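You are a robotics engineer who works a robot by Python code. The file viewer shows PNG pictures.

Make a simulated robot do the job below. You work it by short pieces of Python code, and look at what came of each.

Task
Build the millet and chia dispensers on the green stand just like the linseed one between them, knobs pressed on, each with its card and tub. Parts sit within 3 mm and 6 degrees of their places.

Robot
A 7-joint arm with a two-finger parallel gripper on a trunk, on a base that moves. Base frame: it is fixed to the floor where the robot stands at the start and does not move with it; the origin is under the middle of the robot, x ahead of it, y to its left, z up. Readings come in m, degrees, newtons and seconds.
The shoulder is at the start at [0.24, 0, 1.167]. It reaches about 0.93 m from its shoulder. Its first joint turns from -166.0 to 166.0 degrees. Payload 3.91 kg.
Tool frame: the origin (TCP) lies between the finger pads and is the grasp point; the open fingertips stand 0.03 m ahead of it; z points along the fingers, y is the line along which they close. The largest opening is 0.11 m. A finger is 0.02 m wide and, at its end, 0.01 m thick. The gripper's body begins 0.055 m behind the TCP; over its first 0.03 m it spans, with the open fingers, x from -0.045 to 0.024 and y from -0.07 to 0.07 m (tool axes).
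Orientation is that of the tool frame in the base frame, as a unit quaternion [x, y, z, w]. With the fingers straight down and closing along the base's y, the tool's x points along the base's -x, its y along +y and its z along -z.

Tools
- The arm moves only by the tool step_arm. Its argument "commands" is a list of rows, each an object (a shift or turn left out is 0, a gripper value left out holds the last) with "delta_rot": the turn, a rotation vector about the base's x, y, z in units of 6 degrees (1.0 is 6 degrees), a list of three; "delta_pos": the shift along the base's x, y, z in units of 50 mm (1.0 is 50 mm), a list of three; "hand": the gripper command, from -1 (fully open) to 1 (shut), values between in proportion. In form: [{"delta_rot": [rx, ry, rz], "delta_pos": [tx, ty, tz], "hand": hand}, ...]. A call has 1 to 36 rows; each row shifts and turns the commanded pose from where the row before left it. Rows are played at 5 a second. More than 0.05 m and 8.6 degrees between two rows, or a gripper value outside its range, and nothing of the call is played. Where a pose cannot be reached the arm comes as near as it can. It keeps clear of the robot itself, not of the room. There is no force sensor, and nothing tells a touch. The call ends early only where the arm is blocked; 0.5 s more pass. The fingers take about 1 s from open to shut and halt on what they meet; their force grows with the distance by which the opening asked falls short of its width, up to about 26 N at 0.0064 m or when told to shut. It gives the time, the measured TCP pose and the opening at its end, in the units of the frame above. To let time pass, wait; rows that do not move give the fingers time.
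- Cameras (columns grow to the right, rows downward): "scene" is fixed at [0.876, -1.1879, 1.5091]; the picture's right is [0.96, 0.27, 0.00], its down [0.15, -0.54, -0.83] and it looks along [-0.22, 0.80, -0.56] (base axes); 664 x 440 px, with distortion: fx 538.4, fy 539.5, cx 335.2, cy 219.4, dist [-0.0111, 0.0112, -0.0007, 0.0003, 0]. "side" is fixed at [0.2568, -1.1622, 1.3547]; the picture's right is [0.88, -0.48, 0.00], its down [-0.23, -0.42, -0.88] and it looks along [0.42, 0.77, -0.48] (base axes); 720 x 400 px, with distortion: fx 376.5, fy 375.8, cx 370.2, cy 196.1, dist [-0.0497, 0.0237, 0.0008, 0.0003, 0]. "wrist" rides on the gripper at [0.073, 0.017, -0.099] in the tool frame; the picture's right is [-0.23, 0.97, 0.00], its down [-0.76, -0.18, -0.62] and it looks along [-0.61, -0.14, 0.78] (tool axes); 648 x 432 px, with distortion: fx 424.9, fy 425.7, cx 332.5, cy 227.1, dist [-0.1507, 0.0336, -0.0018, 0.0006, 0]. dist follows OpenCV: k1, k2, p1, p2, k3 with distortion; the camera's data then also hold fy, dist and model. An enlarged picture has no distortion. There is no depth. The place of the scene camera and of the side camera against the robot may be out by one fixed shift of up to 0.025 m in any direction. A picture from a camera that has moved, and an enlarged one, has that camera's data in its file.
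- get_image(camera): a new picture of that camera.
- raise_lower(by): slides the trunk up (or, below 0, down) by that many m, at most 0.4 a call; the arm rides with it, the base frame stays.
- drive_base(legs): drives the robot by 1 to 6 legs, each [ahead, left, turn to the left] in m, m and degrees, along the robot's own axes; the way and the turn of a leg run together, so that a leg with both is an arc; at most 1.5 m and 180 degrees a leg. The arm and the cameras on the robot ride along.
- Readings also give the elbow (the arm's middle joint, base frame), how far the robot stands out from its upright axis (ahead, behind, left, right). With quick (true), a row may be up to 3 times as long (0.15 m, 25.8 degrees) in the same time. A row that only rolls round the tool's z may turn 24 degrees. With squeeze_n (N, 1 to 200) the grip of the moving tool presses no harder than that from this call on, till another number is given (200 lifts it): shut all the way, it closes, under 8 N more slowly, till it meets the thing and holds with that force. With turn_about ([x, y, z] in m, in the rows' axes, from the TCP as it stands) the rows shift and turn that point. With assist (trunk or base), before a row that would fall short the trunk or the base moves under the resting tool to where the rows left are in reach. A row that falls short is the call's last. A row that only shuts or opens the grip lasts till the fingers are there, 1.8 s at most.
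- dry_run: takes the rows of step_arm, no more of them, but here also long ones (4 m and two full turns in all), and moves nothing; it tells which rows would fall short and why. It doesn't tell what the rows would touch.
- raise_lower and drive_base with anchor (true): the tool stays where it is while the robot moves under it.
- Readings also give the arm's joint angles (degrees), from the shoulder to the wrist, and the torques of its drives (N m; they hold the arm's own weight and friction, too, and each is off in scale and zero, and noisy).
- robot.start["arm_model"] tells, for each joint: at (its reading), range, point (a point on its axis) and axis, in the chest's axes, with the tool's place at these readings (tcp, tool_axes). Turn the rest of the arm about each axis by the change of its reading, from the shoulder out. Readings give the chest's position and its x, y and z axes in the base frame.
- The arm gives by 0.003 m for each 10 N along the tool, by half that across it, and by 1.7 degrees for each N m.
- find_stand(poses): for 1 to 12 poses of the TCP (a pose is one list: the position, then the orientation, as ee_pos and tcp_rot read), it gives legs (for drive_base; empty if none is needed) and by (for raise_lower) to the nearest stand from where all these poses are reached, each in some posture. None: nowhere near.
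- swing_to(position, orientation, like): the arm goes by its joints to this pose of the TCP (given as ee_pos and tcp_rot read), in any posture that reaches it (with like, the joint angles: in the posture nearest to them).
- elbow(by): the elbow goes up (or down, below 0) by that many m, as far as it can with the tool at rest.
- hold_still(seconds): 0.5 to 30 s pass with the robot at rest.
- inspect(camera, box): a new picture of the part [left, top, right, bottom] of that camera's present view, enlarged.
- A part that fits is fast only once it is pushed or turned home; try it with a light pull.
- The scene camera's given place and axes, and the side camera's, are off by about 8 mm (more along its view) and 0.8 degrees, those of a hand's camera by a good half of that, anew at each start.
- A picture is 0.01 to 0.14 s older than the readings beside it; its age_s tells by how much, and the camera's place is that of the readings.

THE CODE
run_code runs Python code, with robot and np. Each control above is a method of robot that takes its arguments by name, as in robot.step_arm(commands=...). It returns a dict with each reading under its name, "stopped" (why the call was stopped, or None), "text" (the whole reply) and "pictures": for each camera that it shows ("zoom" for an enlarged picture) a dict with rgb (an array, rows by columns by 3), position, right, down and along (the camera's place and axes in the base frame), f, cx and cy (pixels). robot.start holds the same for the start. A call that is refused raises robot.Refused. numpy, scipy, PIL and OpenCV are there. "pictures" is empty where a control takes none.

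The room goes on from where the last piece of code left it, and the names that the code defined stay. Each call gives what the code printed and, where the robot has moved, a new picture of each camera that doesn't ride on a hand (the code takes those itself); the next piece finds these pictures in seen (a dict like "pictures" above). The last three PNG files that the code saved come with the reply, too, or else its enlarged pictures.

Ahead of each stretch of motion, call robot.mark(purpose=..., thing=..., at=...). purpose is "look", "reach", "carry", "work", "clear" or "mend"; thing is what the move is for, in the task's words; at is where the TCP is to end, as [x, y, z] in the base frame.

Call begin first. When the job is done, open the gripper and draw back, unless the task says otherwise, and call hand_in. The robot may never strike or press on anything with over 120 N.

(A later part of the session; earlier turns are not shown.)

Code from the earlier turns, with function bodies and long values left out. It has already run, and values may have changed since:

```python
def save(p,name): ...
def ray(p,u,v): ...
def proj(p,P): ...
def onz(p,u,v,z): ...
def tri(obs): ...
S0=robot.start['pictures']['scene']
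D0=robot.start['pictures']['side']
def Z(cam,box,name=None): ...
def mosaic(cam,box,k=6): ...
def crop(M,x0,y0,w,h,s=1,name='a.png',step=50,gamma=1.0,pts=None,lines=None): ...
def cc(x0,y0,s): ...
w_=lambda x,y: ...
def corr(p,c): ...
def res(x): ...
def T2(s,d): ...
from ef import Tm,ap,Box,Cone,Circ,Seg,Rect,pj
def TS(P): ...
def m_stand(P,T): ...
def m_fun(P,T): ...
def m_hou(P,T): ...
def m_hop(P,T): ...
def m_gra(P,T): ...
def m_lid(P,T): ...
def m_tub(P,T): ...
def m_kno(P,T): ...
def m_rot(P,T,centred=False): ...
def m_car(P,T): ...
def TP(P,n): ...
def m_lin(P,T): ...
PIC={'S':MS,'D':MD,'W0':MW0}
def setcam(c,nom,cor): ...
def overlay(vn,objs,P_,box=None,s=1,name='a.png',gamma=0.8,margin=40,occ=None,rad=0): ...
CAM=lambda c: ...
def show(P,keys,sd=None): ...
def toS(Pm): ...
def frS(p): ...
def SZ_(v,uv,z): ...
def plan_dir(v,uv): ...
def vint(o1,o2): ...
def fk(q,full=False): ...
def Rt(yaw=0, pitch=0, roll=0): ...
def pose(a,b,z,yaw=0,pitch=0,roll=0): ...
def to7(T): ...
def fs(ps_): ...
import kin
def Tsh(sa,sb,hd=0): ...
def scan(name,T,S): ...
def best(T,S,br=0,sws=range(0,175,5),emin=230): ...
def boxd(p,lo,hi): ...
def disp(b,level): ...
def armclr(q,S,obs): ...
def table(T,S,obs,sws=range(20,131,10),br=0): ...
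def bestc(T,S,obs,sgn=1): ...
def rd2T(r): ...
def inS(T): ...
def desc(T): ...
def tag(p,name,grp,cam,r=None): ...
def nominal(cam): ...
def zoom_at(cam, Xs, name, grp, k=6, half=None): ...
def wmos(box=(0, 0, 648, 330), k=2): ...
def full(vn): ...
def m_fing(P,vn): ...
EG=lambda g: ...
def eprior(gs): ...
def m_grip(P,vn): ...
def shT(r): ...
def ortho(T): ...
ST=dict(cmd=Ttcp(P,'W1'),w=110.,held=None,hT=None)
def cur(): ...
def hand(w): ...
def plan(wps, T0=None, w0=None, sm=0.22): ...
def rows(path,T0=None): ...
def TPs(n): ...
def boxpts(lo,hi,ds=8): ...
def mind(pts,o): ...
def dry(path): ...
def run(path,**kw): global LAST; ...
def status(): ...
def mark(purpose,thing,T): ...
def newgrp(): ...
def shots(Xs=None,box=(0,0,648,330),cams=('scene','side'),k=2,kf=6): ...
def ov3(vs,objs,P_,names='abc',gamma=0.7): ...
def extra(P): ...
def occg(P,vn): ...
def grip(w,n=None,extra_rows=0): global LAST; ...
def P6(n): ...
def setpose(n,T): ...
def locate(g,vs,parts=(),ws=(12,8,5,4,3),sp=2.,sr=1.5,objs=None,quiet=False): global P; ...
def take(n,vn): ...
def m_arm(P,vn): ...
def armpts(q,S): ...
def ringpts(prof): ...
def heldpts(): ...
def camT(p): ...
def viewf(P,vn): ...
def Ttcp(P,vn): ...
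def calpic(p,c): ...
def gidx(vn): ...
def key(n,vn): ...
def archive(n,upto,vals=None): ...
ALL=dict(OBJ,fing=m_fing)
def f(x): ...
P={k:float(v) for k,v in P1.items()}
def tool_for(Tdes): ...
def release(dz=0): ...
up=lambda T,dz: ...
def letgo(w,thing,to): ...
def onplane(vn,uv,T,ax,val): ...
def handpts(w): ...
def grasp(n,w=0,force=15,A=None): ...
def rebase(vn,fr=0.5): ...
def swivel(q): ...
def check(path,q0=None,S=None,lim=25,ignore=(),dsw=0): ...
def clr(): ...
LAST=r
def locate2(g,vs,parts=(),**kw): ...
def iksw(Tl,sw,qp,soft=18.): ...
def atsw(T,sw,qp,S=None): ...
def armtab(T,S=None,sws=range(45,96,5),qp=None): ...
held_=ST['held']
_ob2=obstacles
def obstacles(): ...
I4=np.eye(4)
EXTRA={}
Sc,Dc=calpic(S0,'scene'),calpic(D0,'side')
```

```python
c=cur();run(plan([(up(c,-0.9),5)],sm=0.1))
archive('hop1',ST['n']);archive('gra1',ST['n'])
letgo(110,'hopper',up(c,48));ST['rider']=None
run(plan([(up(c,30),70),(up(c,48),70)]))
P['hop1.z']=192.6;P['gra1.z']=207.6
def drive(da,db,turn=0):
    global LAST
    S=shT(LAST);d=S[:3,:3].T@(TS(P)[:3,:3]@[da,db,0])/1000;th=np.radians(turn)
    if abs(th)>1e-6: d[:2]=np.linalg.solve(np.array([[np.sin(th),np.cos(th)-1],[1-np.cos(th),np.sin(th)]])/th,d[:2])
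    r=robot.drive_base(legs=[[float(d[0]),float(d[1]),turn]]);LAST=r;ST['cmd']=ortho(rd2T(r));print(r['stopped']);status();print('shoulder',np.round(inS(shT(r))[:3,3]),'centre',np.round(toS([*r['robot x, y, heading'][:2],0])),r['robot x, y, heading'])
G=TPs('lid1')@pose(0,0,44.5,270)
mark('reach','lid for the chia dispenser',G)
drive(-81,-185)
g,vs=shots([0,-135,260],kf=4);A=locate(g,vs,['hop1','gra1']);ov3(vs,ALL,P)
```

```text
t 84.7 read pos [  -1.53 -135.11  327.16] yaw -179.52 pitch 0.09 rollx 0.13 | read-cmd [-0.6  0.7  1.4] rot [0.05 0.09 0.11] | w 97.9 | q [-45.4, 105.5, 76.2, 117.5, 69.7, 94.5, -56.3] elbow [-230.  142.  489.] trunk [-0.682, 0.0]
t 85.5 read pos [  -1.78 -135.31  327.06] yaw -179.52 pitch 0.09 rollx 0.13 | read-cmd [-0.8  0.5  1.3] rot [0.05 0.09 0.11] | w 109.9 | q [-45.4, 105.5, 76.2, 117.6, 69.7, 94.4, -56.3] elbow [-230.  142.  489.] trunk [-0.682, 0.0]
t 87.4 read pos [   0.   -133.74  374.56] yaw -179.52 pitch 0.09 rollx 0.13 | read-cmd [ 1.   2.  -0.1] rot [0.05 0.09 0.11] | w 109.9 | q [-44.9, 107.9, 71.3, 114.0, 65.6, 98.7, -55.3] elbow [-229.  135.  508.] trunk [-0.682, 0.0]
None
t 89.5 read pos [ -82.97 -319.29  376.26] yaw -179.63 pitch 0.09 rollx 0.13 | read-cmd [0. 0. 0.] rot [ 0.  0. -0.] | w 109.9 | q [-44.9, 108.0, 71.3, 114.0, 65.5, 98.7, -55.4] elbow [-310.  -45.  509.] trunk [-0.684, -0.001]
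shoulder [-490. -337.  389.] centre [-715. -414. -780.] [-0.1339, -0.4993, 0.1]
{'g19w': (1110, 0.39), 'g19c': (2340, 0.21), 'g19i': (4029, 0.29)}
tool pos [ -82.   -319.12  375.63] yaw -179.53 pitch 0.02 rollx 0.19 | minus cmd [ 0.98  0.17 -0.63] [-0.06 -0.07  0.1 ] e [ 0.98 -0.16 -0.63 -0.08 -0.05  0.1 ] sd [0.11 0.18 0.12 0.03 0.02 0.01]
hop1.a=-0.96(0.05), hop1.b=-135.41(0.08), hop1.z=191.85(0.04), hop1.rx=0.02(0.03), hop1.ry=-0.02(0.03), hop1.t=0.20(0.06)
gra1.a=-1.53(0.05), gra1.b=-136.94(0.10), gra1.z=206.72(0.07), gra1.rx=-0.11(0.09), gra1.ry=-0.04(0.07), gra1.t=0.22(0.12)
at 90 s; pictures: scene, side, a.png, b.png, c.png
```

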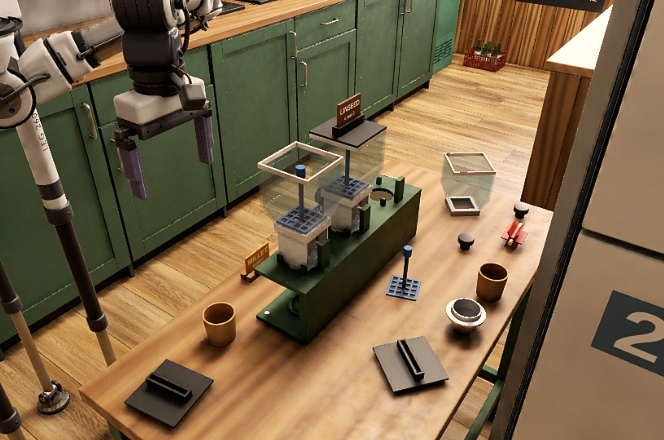

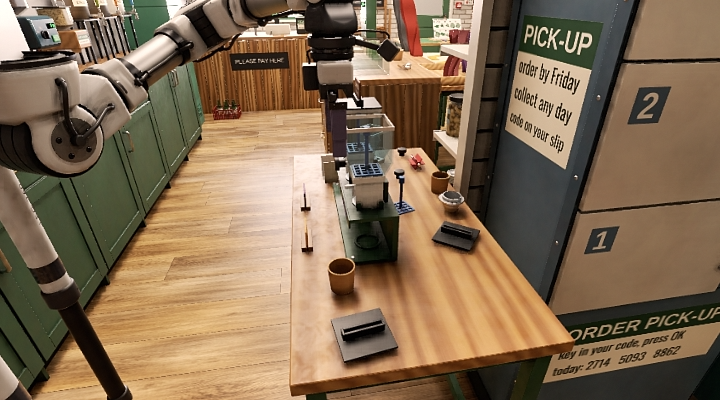

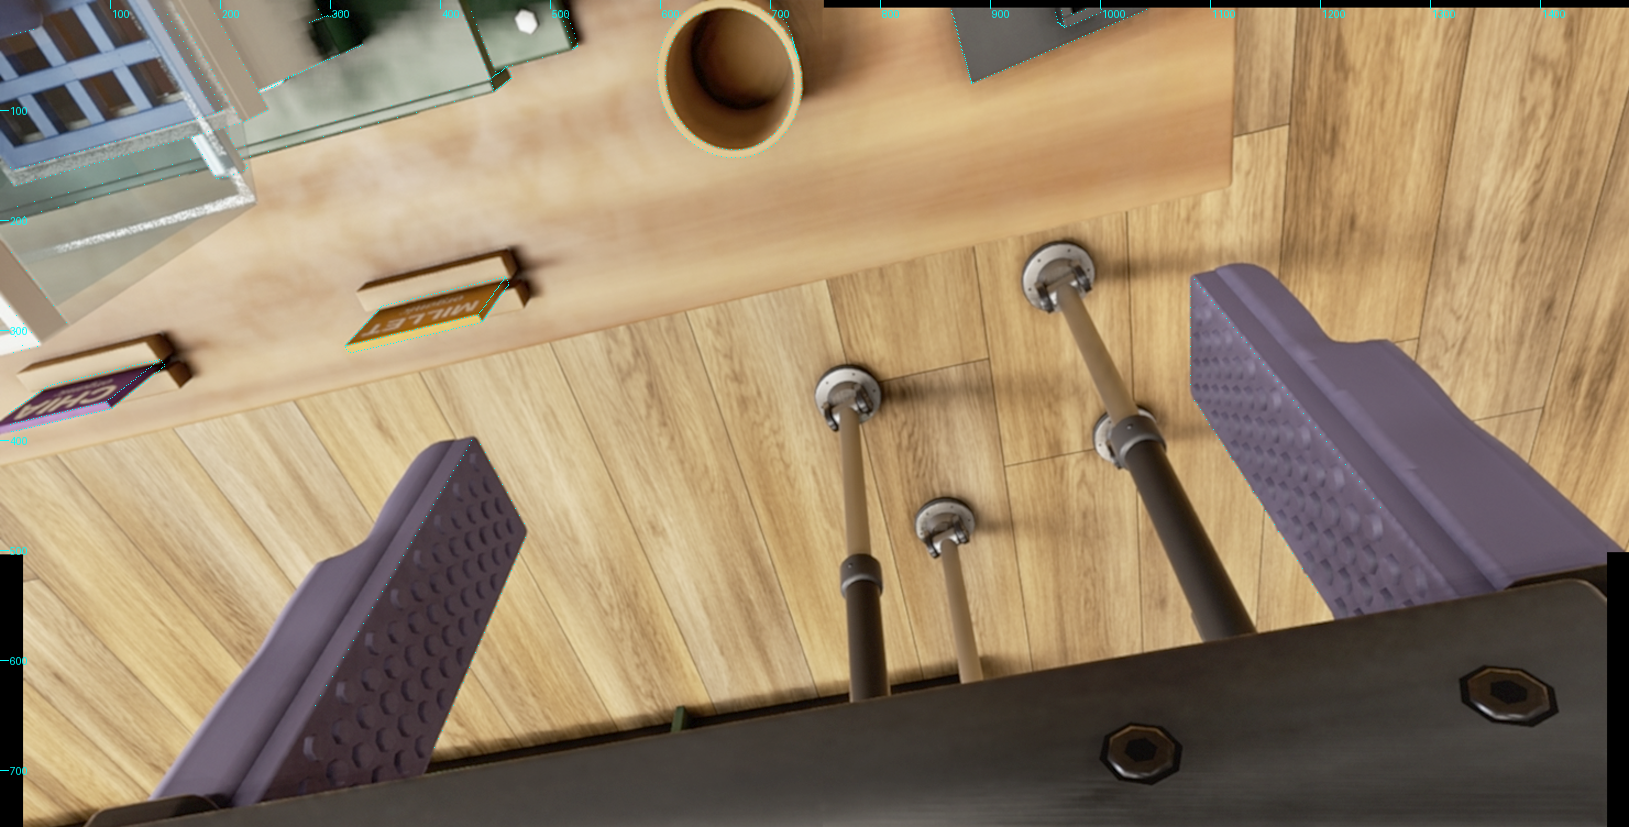

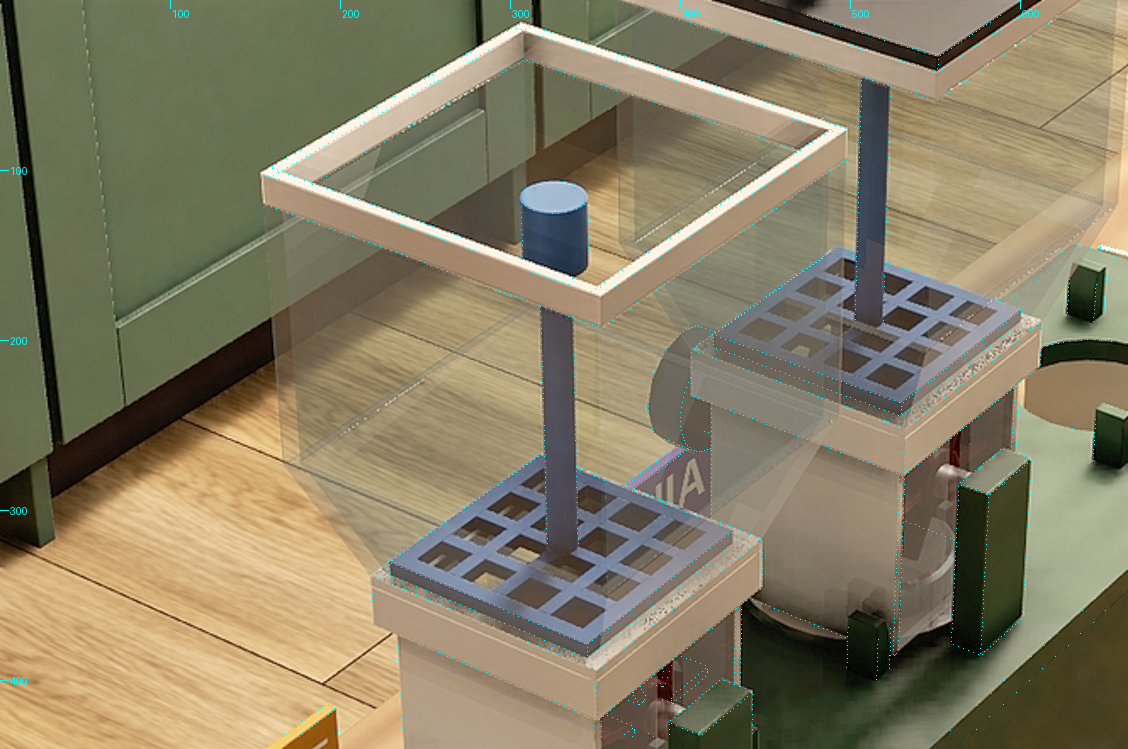

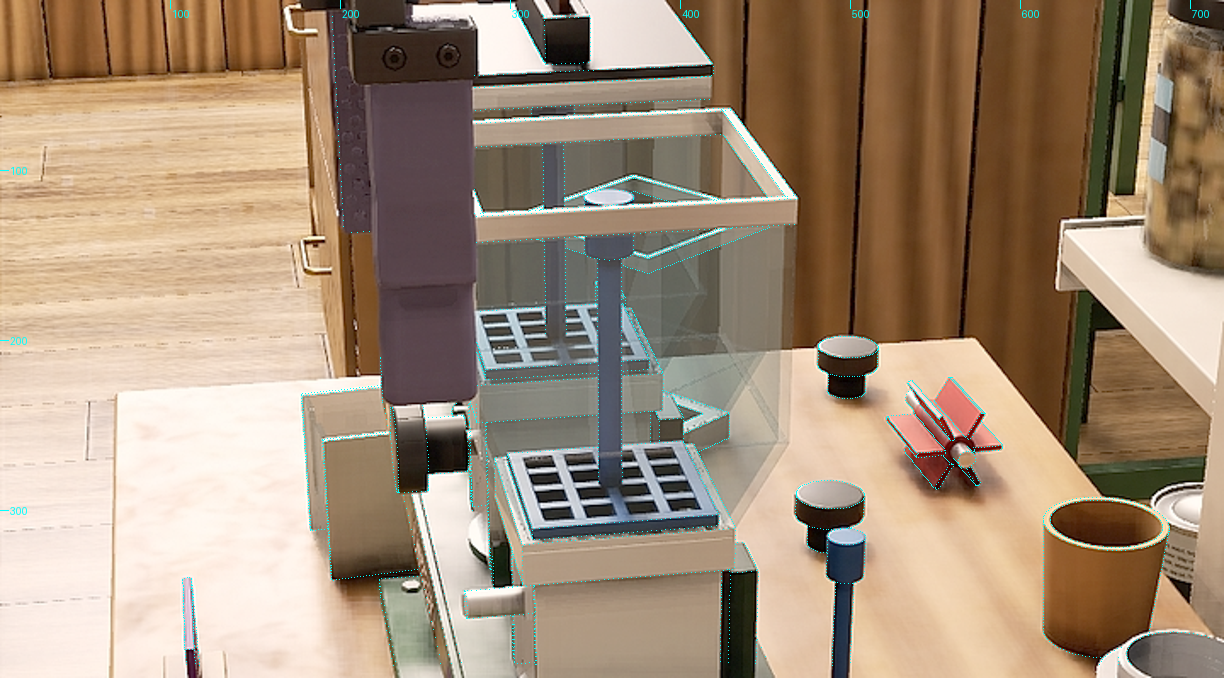

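```python
rebase(vs[0],1.0)
G=pose(P['gra1.a'],P['gra1.b'],P['gra1.z']+116.5,180)
wps=[(pose(-20,-175,385,180),180,50),(up(G,52),120,32),(up(G,14),70,30),(G,30,30)]
path=plan(wps);check(path,lim=25);check(path,lim=25,dsw=10,ignore=('hop1','gra1'))
if dry(path):
    mark('mend','re-centre the chia grate',G);run(path);clr()
    g,vs=shots([0,-135,260],kf=4);A=locate(g,vs,['hop1','gra1'])
    save(PIC[vs[0]],'a.png')
```

```text
rows 16 | near: fing-hop1 -29@15, fing-gra1 7@13 | q_end [-51. 104.  83.  93.  75.  96. -24.] sw 84..84 end 84 margins [113.  15.  64.  33.  89.  15. 117.] 
rows 16 | near:  | q_end [-51. 104.  83.  93.  75.  96. -24.] sw 84..85 end 84 margins [113.  16.  64.  33.  89.  14. 117.] 
dry: every row is in reach
t 94.0 read pos [  -1.93 -137.05  323.96] yaw -179.99 pitch 0.09 rollx 0.13 | read-cmd [-0.4 -0.1  0.7] rot [-0.13  0.09  0.01] | w 31.0 | q [-51.1, 101.8, 80.6, 92.9, 77.3, 98.6, -24.7] elbow [-337.  -20.  466.] trunk [-0.684, -0.001]
sw 87.7 arm clearance 74 (hop1)
{'g20w': (2548, 0.42), 'g20c': (2210, 0.24), 'g20i': (4166, 0.25)}
tool pos [  -1.79 -136.36  323.31] yaw 179.99 pitch 0.10 rollx 0.24 | minus cmd [-0.25  0.58  0.09] [-0.24  0.1  -0.01] e [ 0.35  0.6  -0.65 -0.1   0.04 -0.03] sd [0.02 0.05 0.03 0.01 0.01 0.01]
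hop1.a=-1.02(0.04), hop1.b=-135.48(0.05), hop1.z=191.91(0.03), hop1.rx=0.05(0.02), hop1.ry=-0.00(0.02), hop1.t=0.20(0.03)
gra1.a=-1.51(0.04), gra1.b=-136.87(0.05), gra1.z=206.70(0.07), gra1.rx=0.01(0.04), gra1.ry=0.01(0.05), gra1.t=0.20(0.11)
at 94 s; pictures: scene, side, a.png
```

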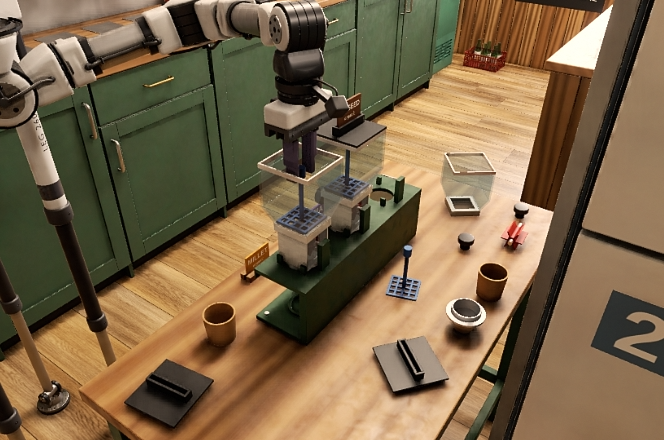

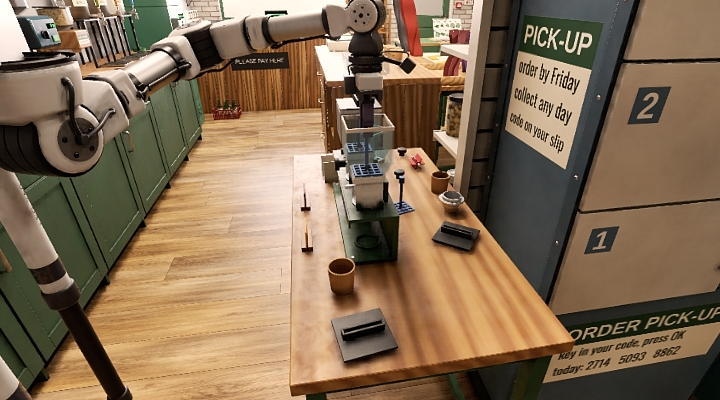

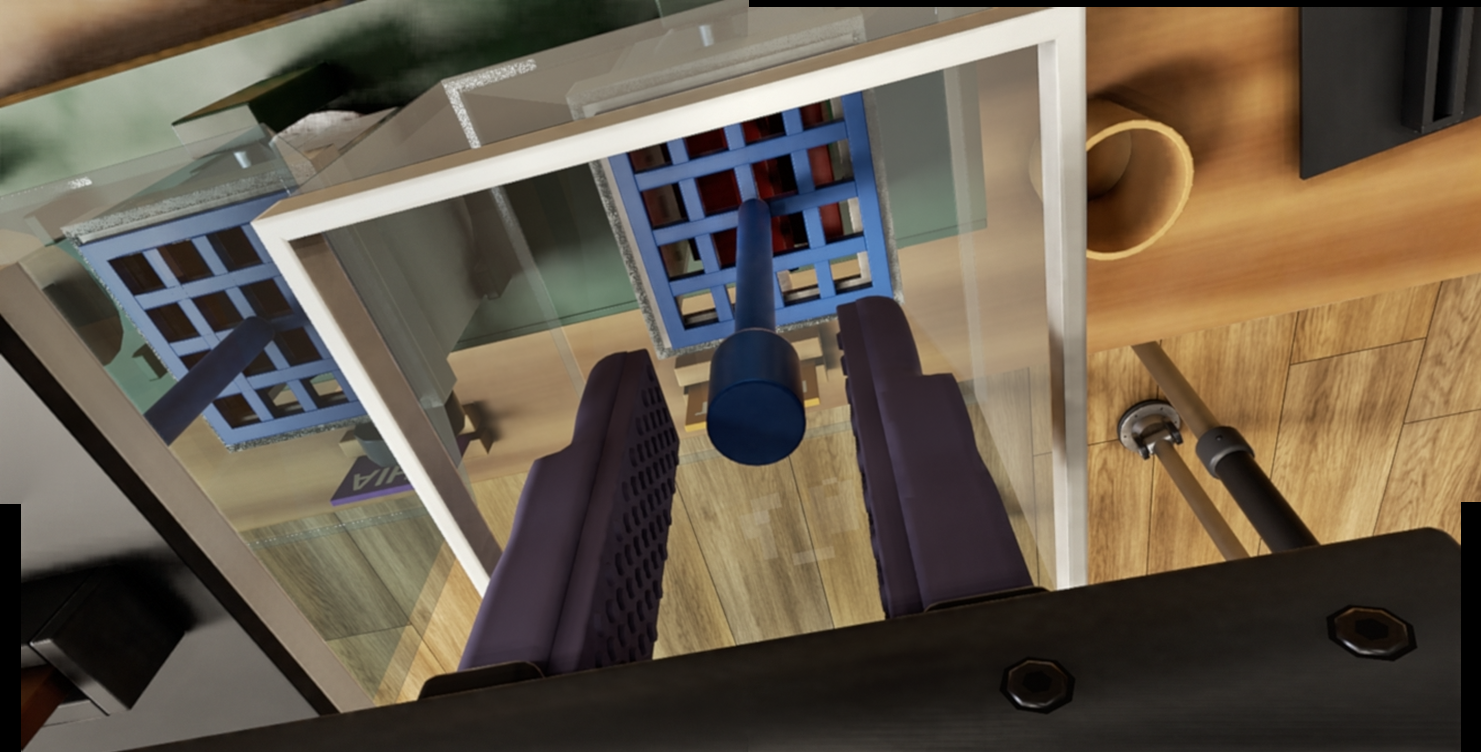

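```python
grasp('gra1',0,12,A=A);c=cur();D=Tm((1.0,1.1,0))
run(plan([(up(c,3),10),(D@up(c,3),6),(D@up(c,-0.1),8)],sm=0.12))
g,vs=shots([0,-135,260],kf=4);A=locate(g,vs,['hop1'])
```

```text
t 95.6 read pos [  -1.52 -136.7   323.86] yaw -179.99 pitch 0.09 rollx 0.13 | read-cmd [0.  0.2 0.6] rot [-0.13  0.09  0.01] | w 15.0 | q [-51.1, 101.8, 80.6, 92.8, 77.4, 98.6, -24.6] elbow [-337.  -20.  466.] trunk [-0.684, -0.001]
t 97.3 read pos [   0.87 -135.03  323.06] yaw -179.99 pitch 0.09 rollx 0.13 | read-cmd [ 1.4  0.8 -0.1] rot [-0.13  0.09  0.01] | w 14.9 | q [-50.9, 101.8, 80.7, 92.4, 77.4, 98.6, -24.4] elbow [-336.  -18.  469.] trunk [-0.684, -0.001]
{'g21w': (2487, 0.42), 'g21c': (2189, 0.26), 'g21i': (4237, 0.25)}
tool pos [   0.03 -135.08  323.25] yaw -179.99 pitch 0.11 rollx 0.24 | minus cmd [0.57 0.76 0.12] [-0.24  0.11  0.01] e [-0.81  0.22  0.18 -0.09  0.05 -0.  ] sd [0.02 0.05 0.03 0.01 0.01 0.01]
hop1.a=-1.02(0.04), hop1.b=-135.48(0.05), hop1.z=191.93(0.03), hop1.rx=0.06(0.02), hop1.ry=0.01(0.02), hop1.t=0.18(0.02)
gra1.a=0.16(0.05), gra1.b=-135.14(0.05), gra1.z=206.72(0.06), gra1.rx=-0.01(0.05), gra1.ry=0.09(0.05), gra1.t=0.36(0.11)
in hand [  0.35  -0.42 116.53] z axis [-0.     0.004 -1.   ] x axis [ 1.    -0.006 -0.   ]
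at 97 s; pictures: scene, side, 380_zoom.png, 381_zoom.png, 382_zoom.png
```

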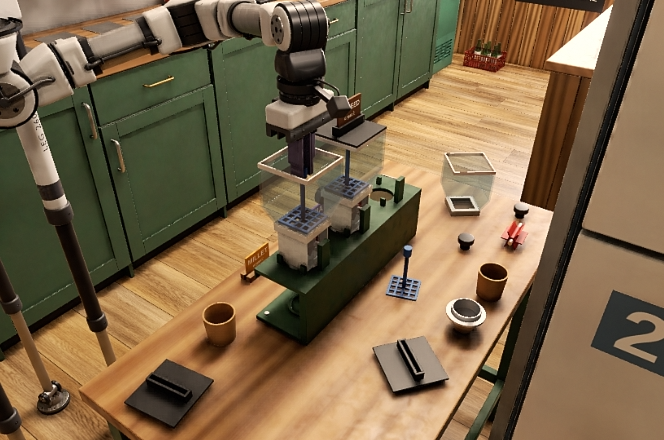

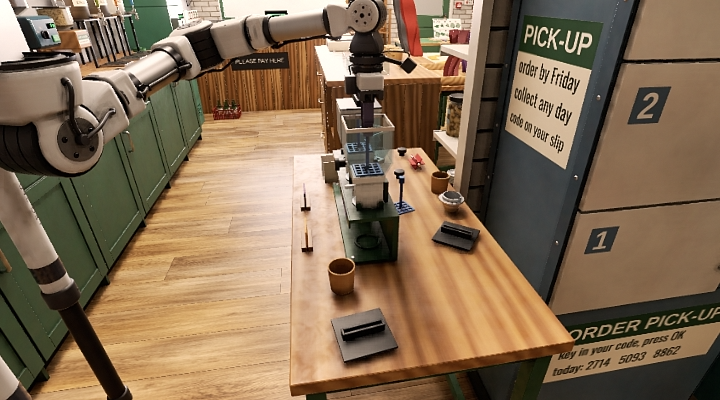

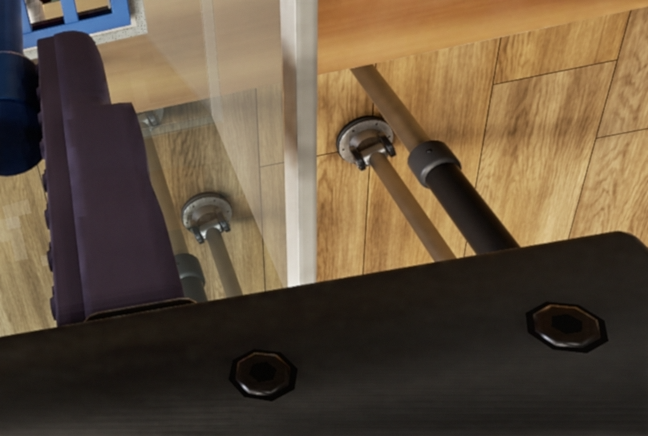

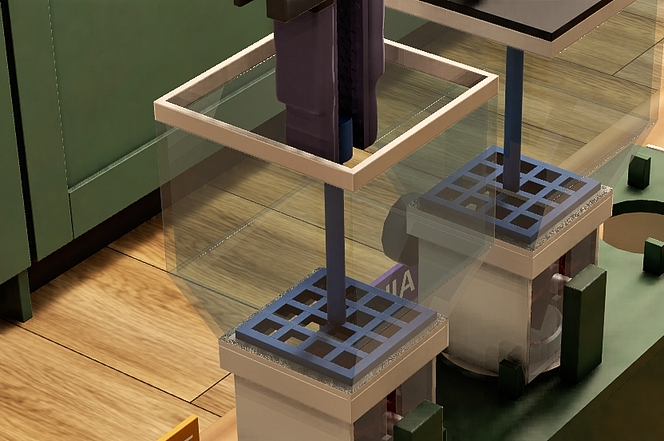

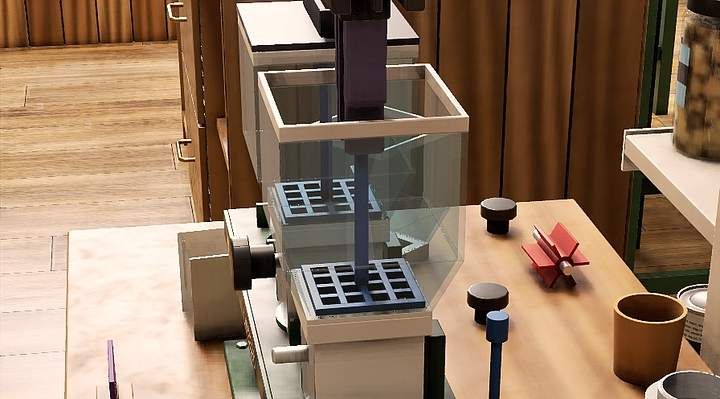

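```python
c=cur();ST['held']=None;archive('gra1',ST['n'])
G=TPs('lid1')@pose(0,0,44,270)
wps=[(up(c,50),100,30),(pose(-25,-260,368,183),200,34),(up(G,150),220,34),(up(G,25),180,32),(G,35,32)]
path=plan(wps,w0=26);check(path,lim=25,ignore=('gra1',))
if dry(path):
    letgo(26,'grate',wps[0][0]);mark('reach','lid for the chia dispenser',G);run(path);clr()
    g,vs=shots([-55,-420,30]);A=locate(g,vs,['lid1']);ov3(vs[:2],ALL,P)
```

```text
rows 23 | near: fing-hop1 -28@0, fing-lid1 2@22, fing-table 14@22 | q_end [-26.  85. 107. 111. 102.  76. -77.] sw 85..88 end 85 margins [113.  17.  40.  31.  62.  15.  95.] 
dry: every row is in reach
t 98.1 read pos [   0.62 -135.22  322.26] yaw -179.99 pitch 0.09 rollx 0.13 | read-cmd [ 1.2  0.6 -0.9] rot [-0.13  0.09  0.01] | w 25.7 | q [-50.9, 101.8, 80.8, 92.5, 77.5, 98.5, -24.4] elbow [-336.  -18.  469.] trunk [-0.684, -0.001]
t 103.0 read pos [ -56.53 -419.97   43.86] yaw -171.31 pitch 0.23 rollx 0.02 | read-cmd [-0.9  0.  -0.1] rot [-0.05  0.22  0.11] | w 31.7 | q [-25.0, 86.9, 109.3, 111.4, 100.1, 73.3, -77.9] elbow [-209. -110.  359.] trunk [-0.684, -0.001]
sw 81.5 arm clearance 44 (hop1)
{'g22w': (539, 0.62), 'g22c': (367, 0.37), 'g22i': (397, 0.35)}
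tool pos [ -56.04 -419.88   44.19] yaw -171.31 pitch 0.36 rollx 0.16 | minus cmd [-0.43  0.14  0.19] [-0.21  0.33  0.12] e [ 0.5  -0.08  0.33 -0.11  0.15  0.01] sd [0.05 0.05 0.08 0.05 0.09 0.03]
lid1.a=-55.48(0.04), lid1.b=-420.17(0.05), lid1.z=0.23(0.06), lid1.rx=-0.01(0.07), lid1.ry=-0.15(0.05), lid1.t=-81.41(0.04)
at 103 s; pictures: scene, side, a.png, b.png
```

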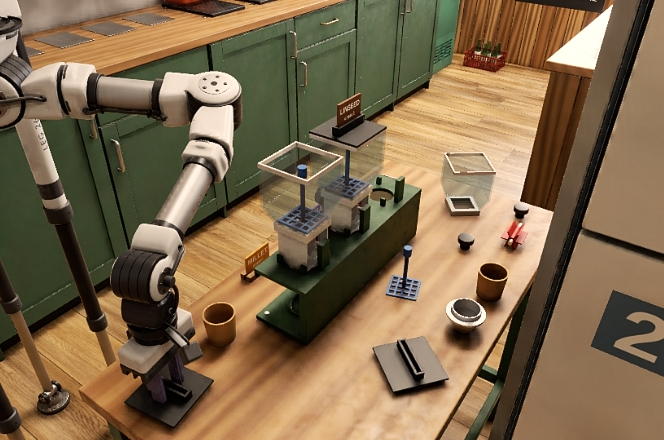

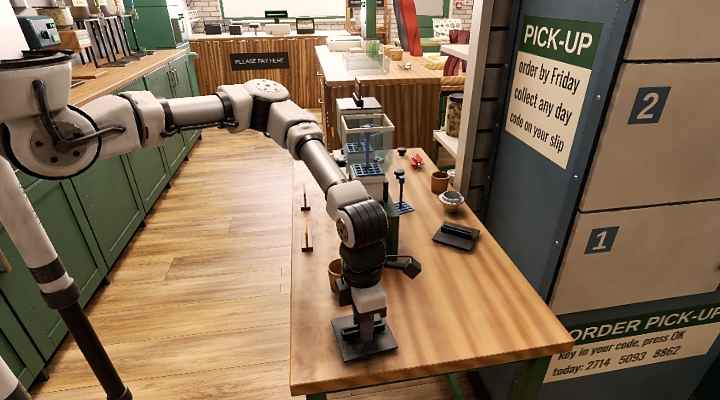

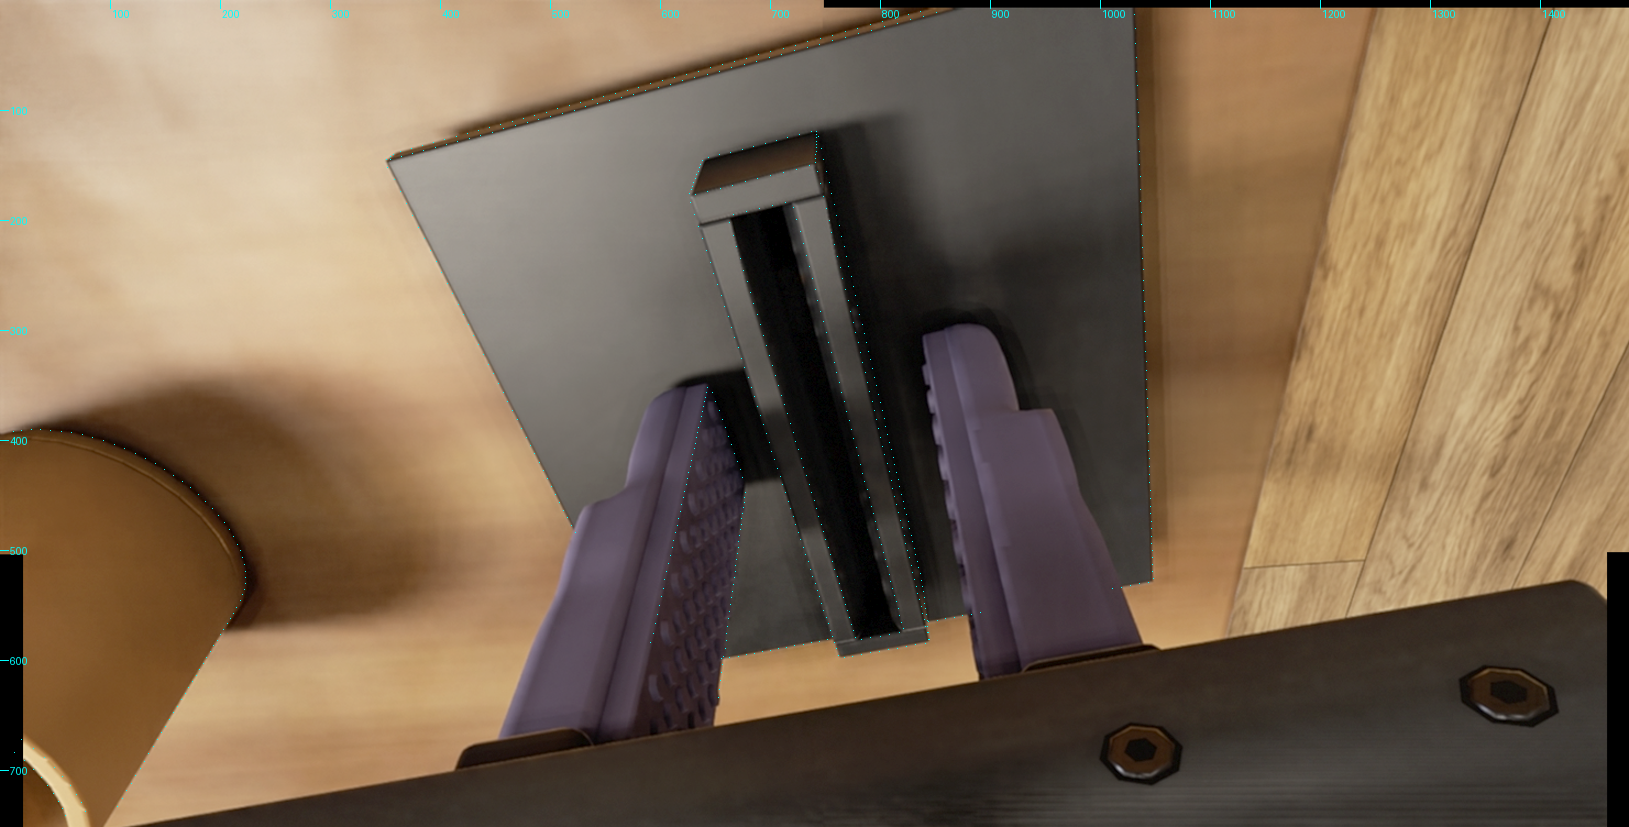

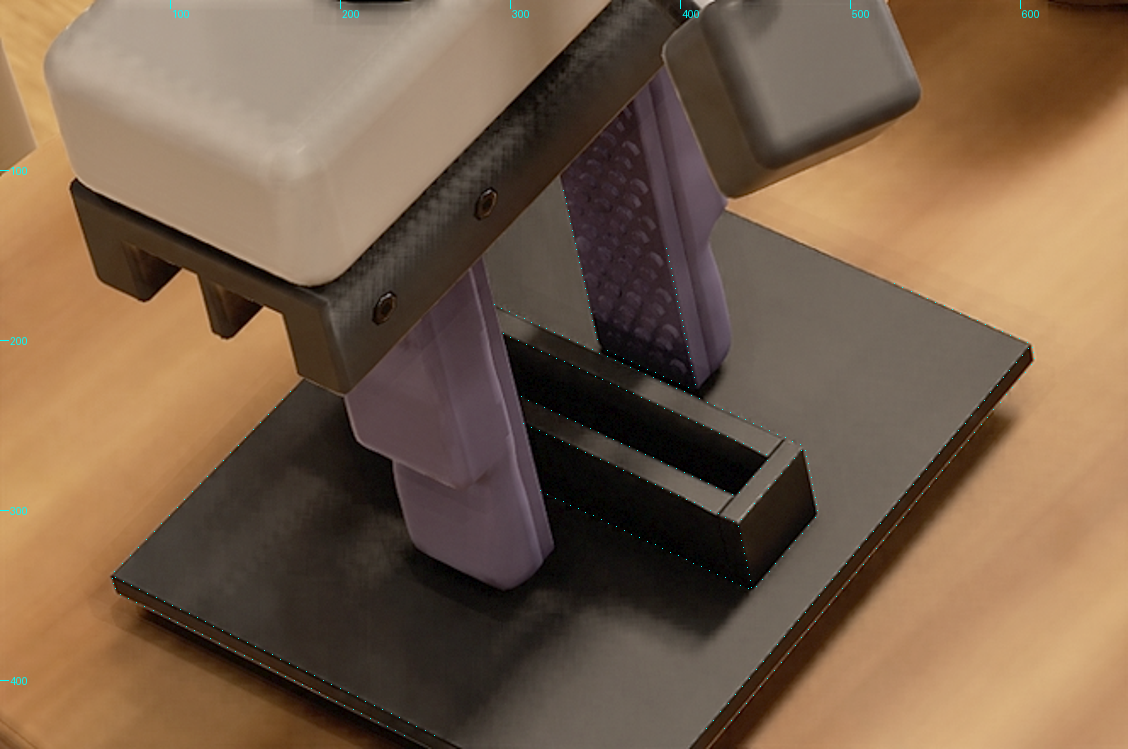

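```python
grasp('lid1',0,18,A=A);c=cur()
Td=Tm((-0.8,-135.4,313.7),rz=-180+0.15);Tg=tool_for(Td);print(desc(Tg))
wps=[(up(c,40),100),(pose(-45,-380,240,160),200),(pose(-25,-280,385,115),200),(up(Tg,34),150),(up(Tg,15),50),(up(Tg,11),15)]
path=plan(wps);check(path,lim=25);check(path,lim=25,dsw=8)
if dry(path):
    mark('carry','lid onto the chia hopper',Tg);run(path);clr()
    g,vs=shots([0,-135,322],kf=5);A=locate(g,vs,['hop1']);ov3(vs,ALL,P)
```

```text
t 105.1 read pos [ -56.09 -419.71   43.96] yaw -171.31 pitch 0.23 rollx 0.02 | read-cmd [-0.5  0.3 -0. ] rot [-0.05  0.22  0.11] | w 15.2 | q [-25.0, 86.9, 109.3, 111.3, 100.1, 73.2, -77.9] elbow [-209. -110.  359.] trunk [-0.684, -0.001]
pos [  -0.55 -134.88  357.67] yaw 90.25 pitch 0.35 rollx 0.01
rows 25 | near: held-table 1@0, held-hop1 3@24, fing-table 15@0, held-gra1 15@24, fing-hop1 17@24 | q_end [-51. 108.  81.  90.  72.  99.  67.] sw 81..83 end 83 margins [113.  14.  38.  32.  64.  14.  94.] 
rows 25 | near: held-table 1@0, held-hop1 3@24, fing-table 15@0, held-gra1 15@24, fing-hop1 17@24 | q_end [-51. 107.  80.  90.  73. 100.  67.] sw 84..89 end 84 margins [113.  15.  42.  32.  60.  14.  95.] 
dry: every row is in reach
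t 110.5 read pos [  -1.16 -134.35  367.96] yaw 90.21 pitch 0.25 rollx -0.04 | read-cmd [-0.6  0.5 -0.7] rot [-0.09 -0.05 -0.05] | w 15.2 | q [-50.2, 105.4, 78.0, 89.5, 74.6, 101.9, 66.4] elbow [-336.  -30.  490.] trunk [-0.684, -0.001]
sw 87.3 arm clearance 101 (lin)
{'g23w': (1721, 0.38), 'g23c': (1587, 0.32), 'g23i': (2353, 0.26)}
tool pos [  -0.81 -134.57  368.45] yaw 90.22 pitch 0.23 rollx 0.06 | minus cmd [-0.26  0.31 -0.22] [-0.12  0.06 -0.04] e [ 0.27 -0.32  0.49  0.01  0.11  0.01] sd [0.03 0.06 0.06 0.01 0.01 0.01]
hop1.a=-0.91(0.15), hop1.b=-135.53(0.09), hop1.z=191.76(0.05), hop1.rx=-0.07(0.03), hop1.ry=-0.03(0.06), hop1.t=0.26(0.06)
lid1.a=-0.85(0.03), lid1.b=-134.64(0.06), lid1.z=324.41(0.03), lid1.rx=-0.08(0.04), lid1.ry=-0.13(0.04), lid1.t=-179.75(0.03)
in hand [ 0.25 -0.01 44.04] z axis [-0.003 -0.001 -1.   ] x axis [ 0.     1.    -0.001]
at 111 s; pictures: scene, side, a.png, b.png, c.png
```

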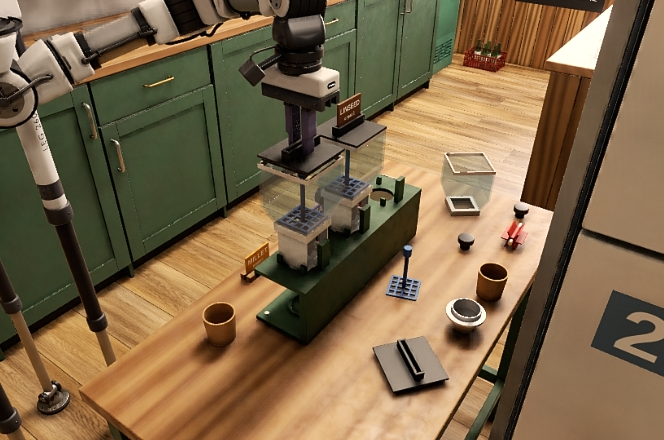

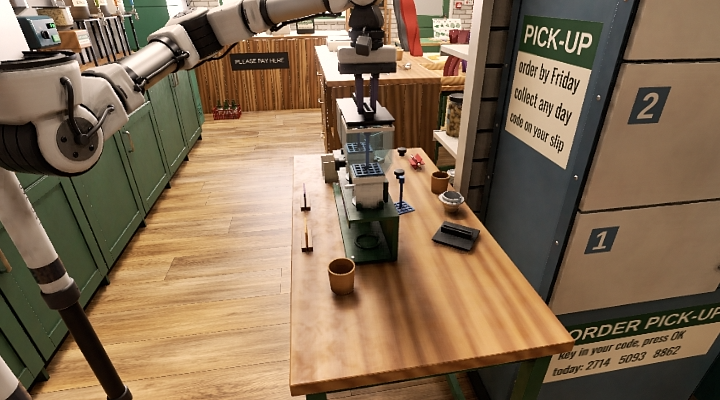

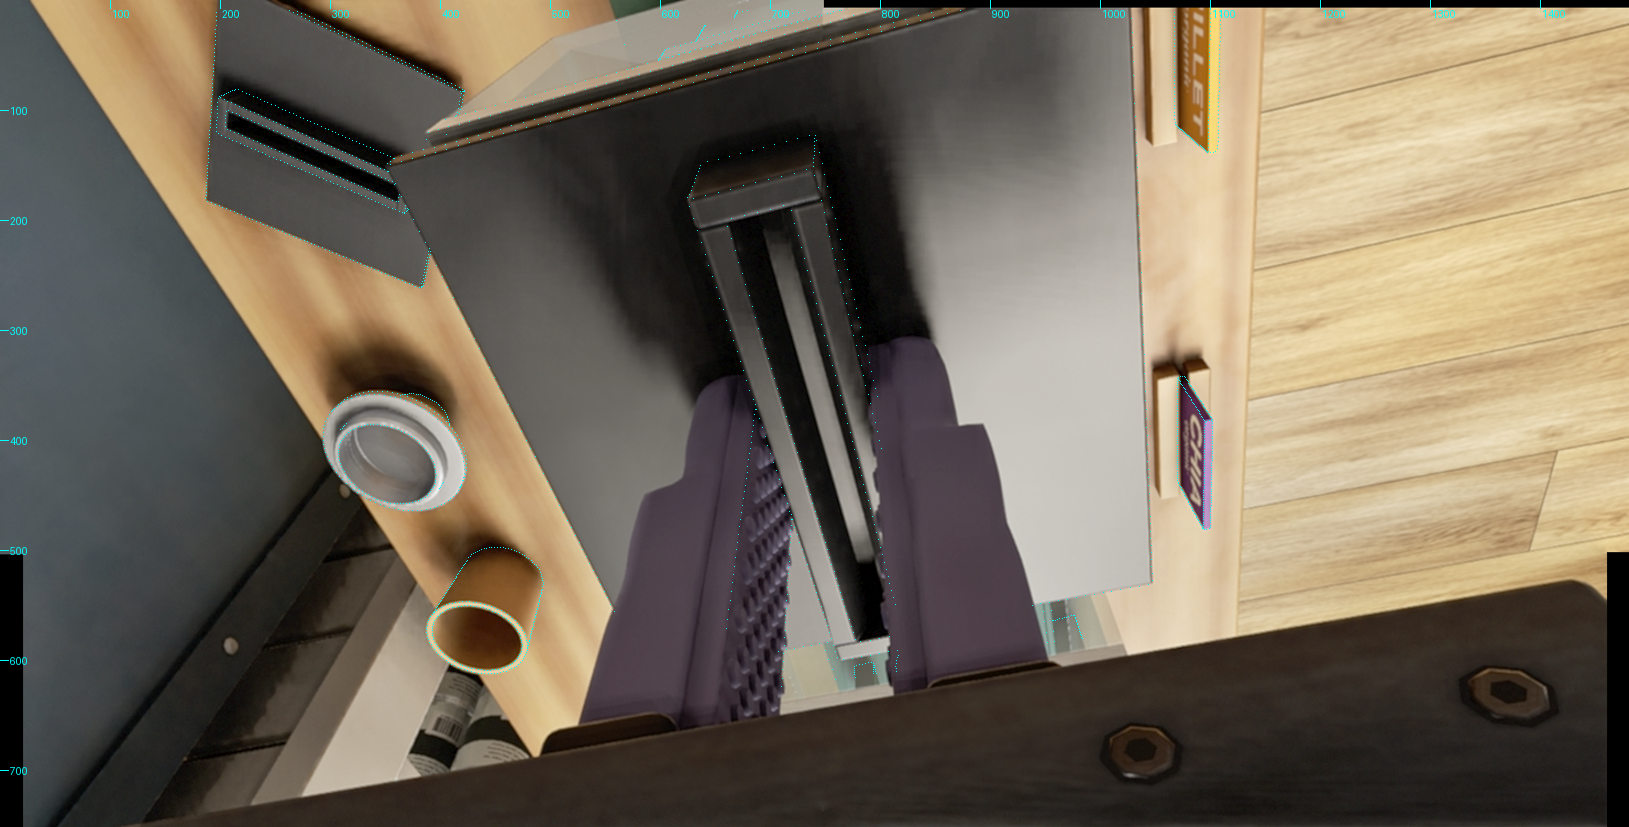

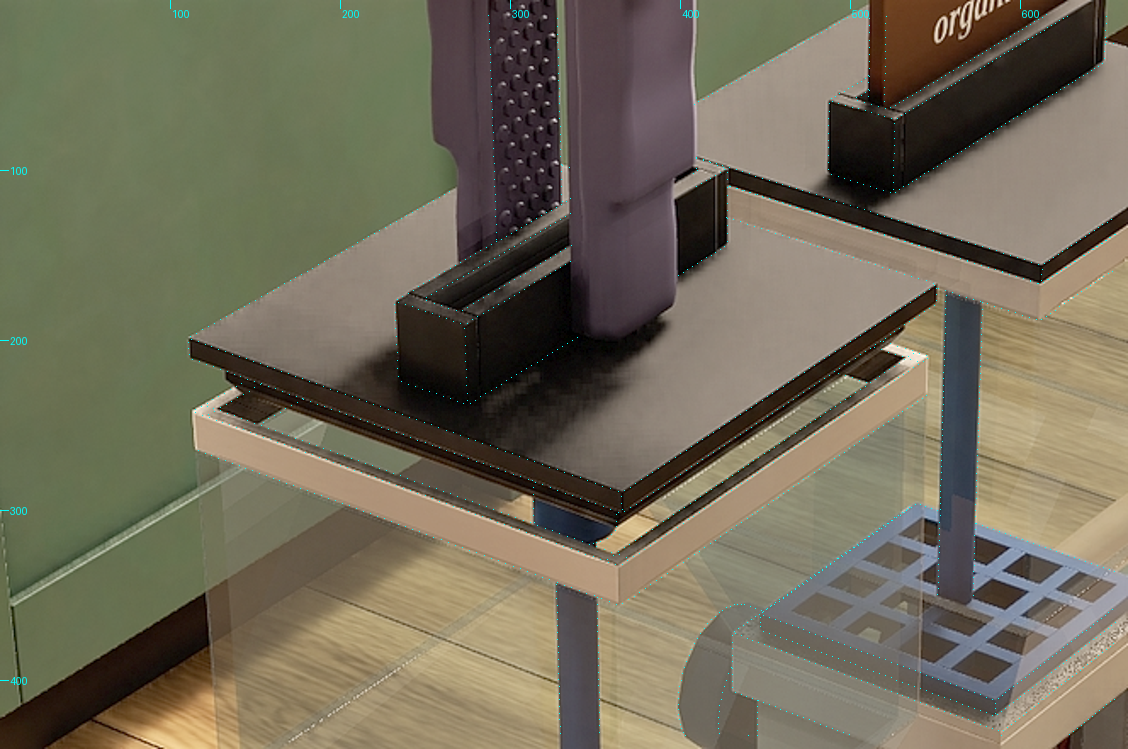

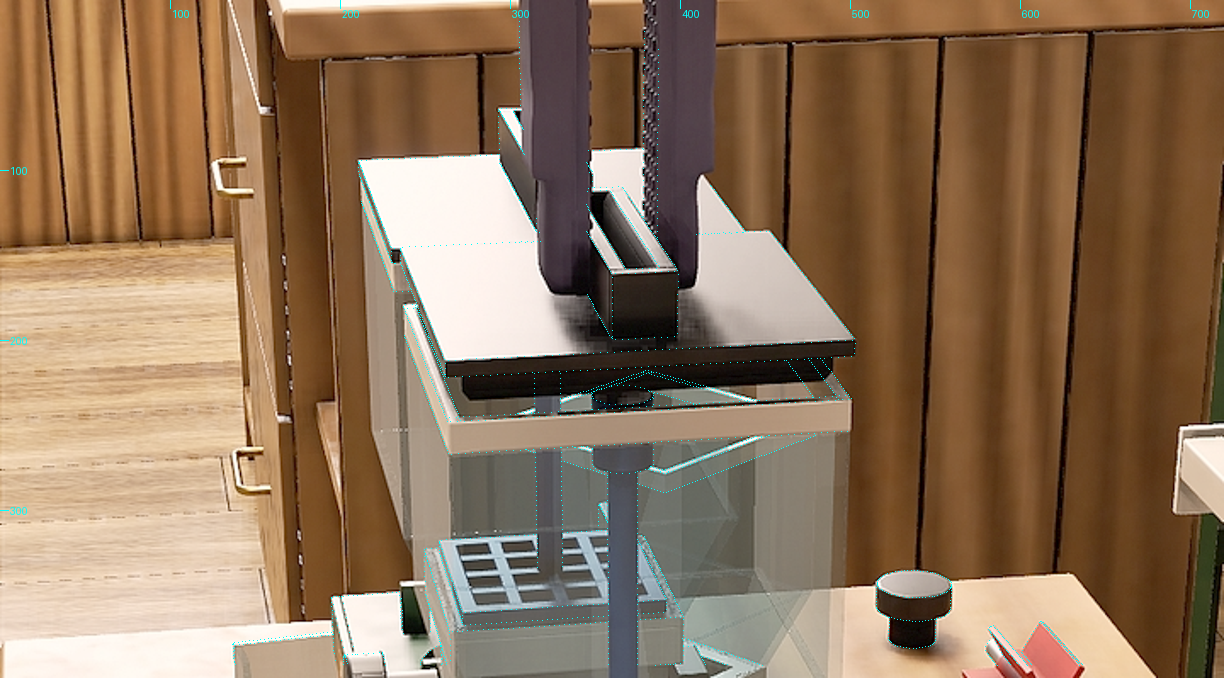

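```python
c=cur();run(plan([(Tm((0.1,-0.5,-2.5))@c,8),(Tm((0.1,-0.5,-11.0))@c,14)]))
archive('lid1',ST['n']);archive('hop1',ST['n'])
g,vs=shots([0,-135,322],kf=5);A=locate(g,vs,['hop1'],ws=(6,4,3));ov3(vs[1:],ALL,P)
```

```text
t 112.7 read pos [  -1.22 -135.11  357.56] yaw 90.21 pitch 0.25 rollx -0.04 | read-cmd [-0.8  0.3 -0.1] rot [-0.09 -0.05 -0.05] | w 15.2 | q [-50.4, 104.6, 78.6, 90.5, 75.2, 101.0, 65.9] elbow [-337.  -23.  487.] trunk [-0.684, -0.001]
{'g24w': (1783, 0.38), 'g24c': (1480, 0.25), 'g24i': (2124, 0.21)}
tool pos [  -1.3  -135.2   358.05] yaw 90.25 pitch 0.22 rollx 0.05 | minus cmd [-0.85  0.18  0.38] [-0.13  0.05 -0.01] e [-0.1  -0.06  0.49 -0.    0.1   0.04] sd [0.03 0.06 0.06 0.01 0.01 0.01]
hop1.a=-0.81(0.20), hop1.b=-135.49(0.11), hop1.z=191.97(0.06), hop1.rx=-0.01(0.04), hop1.ry=-0.06(0.07), hop1.t=0.27(0.06)
lid1.a=-1.32(0.03), lid1.b=-135.20(0.06), lid1.z=313.97(0.03), lid1.rx=-0.10(0.04), lid1.ry=-0.09(0.04), lid1.t=-179.72(0.03)
in hand [ 0.16 -0.02 44.08] z axis [-0.002 -0.001 -1.   ] x axis [ 0.001  1.    -0.001]
at 113 s; pictures: scene, side, a.png, b.png
```

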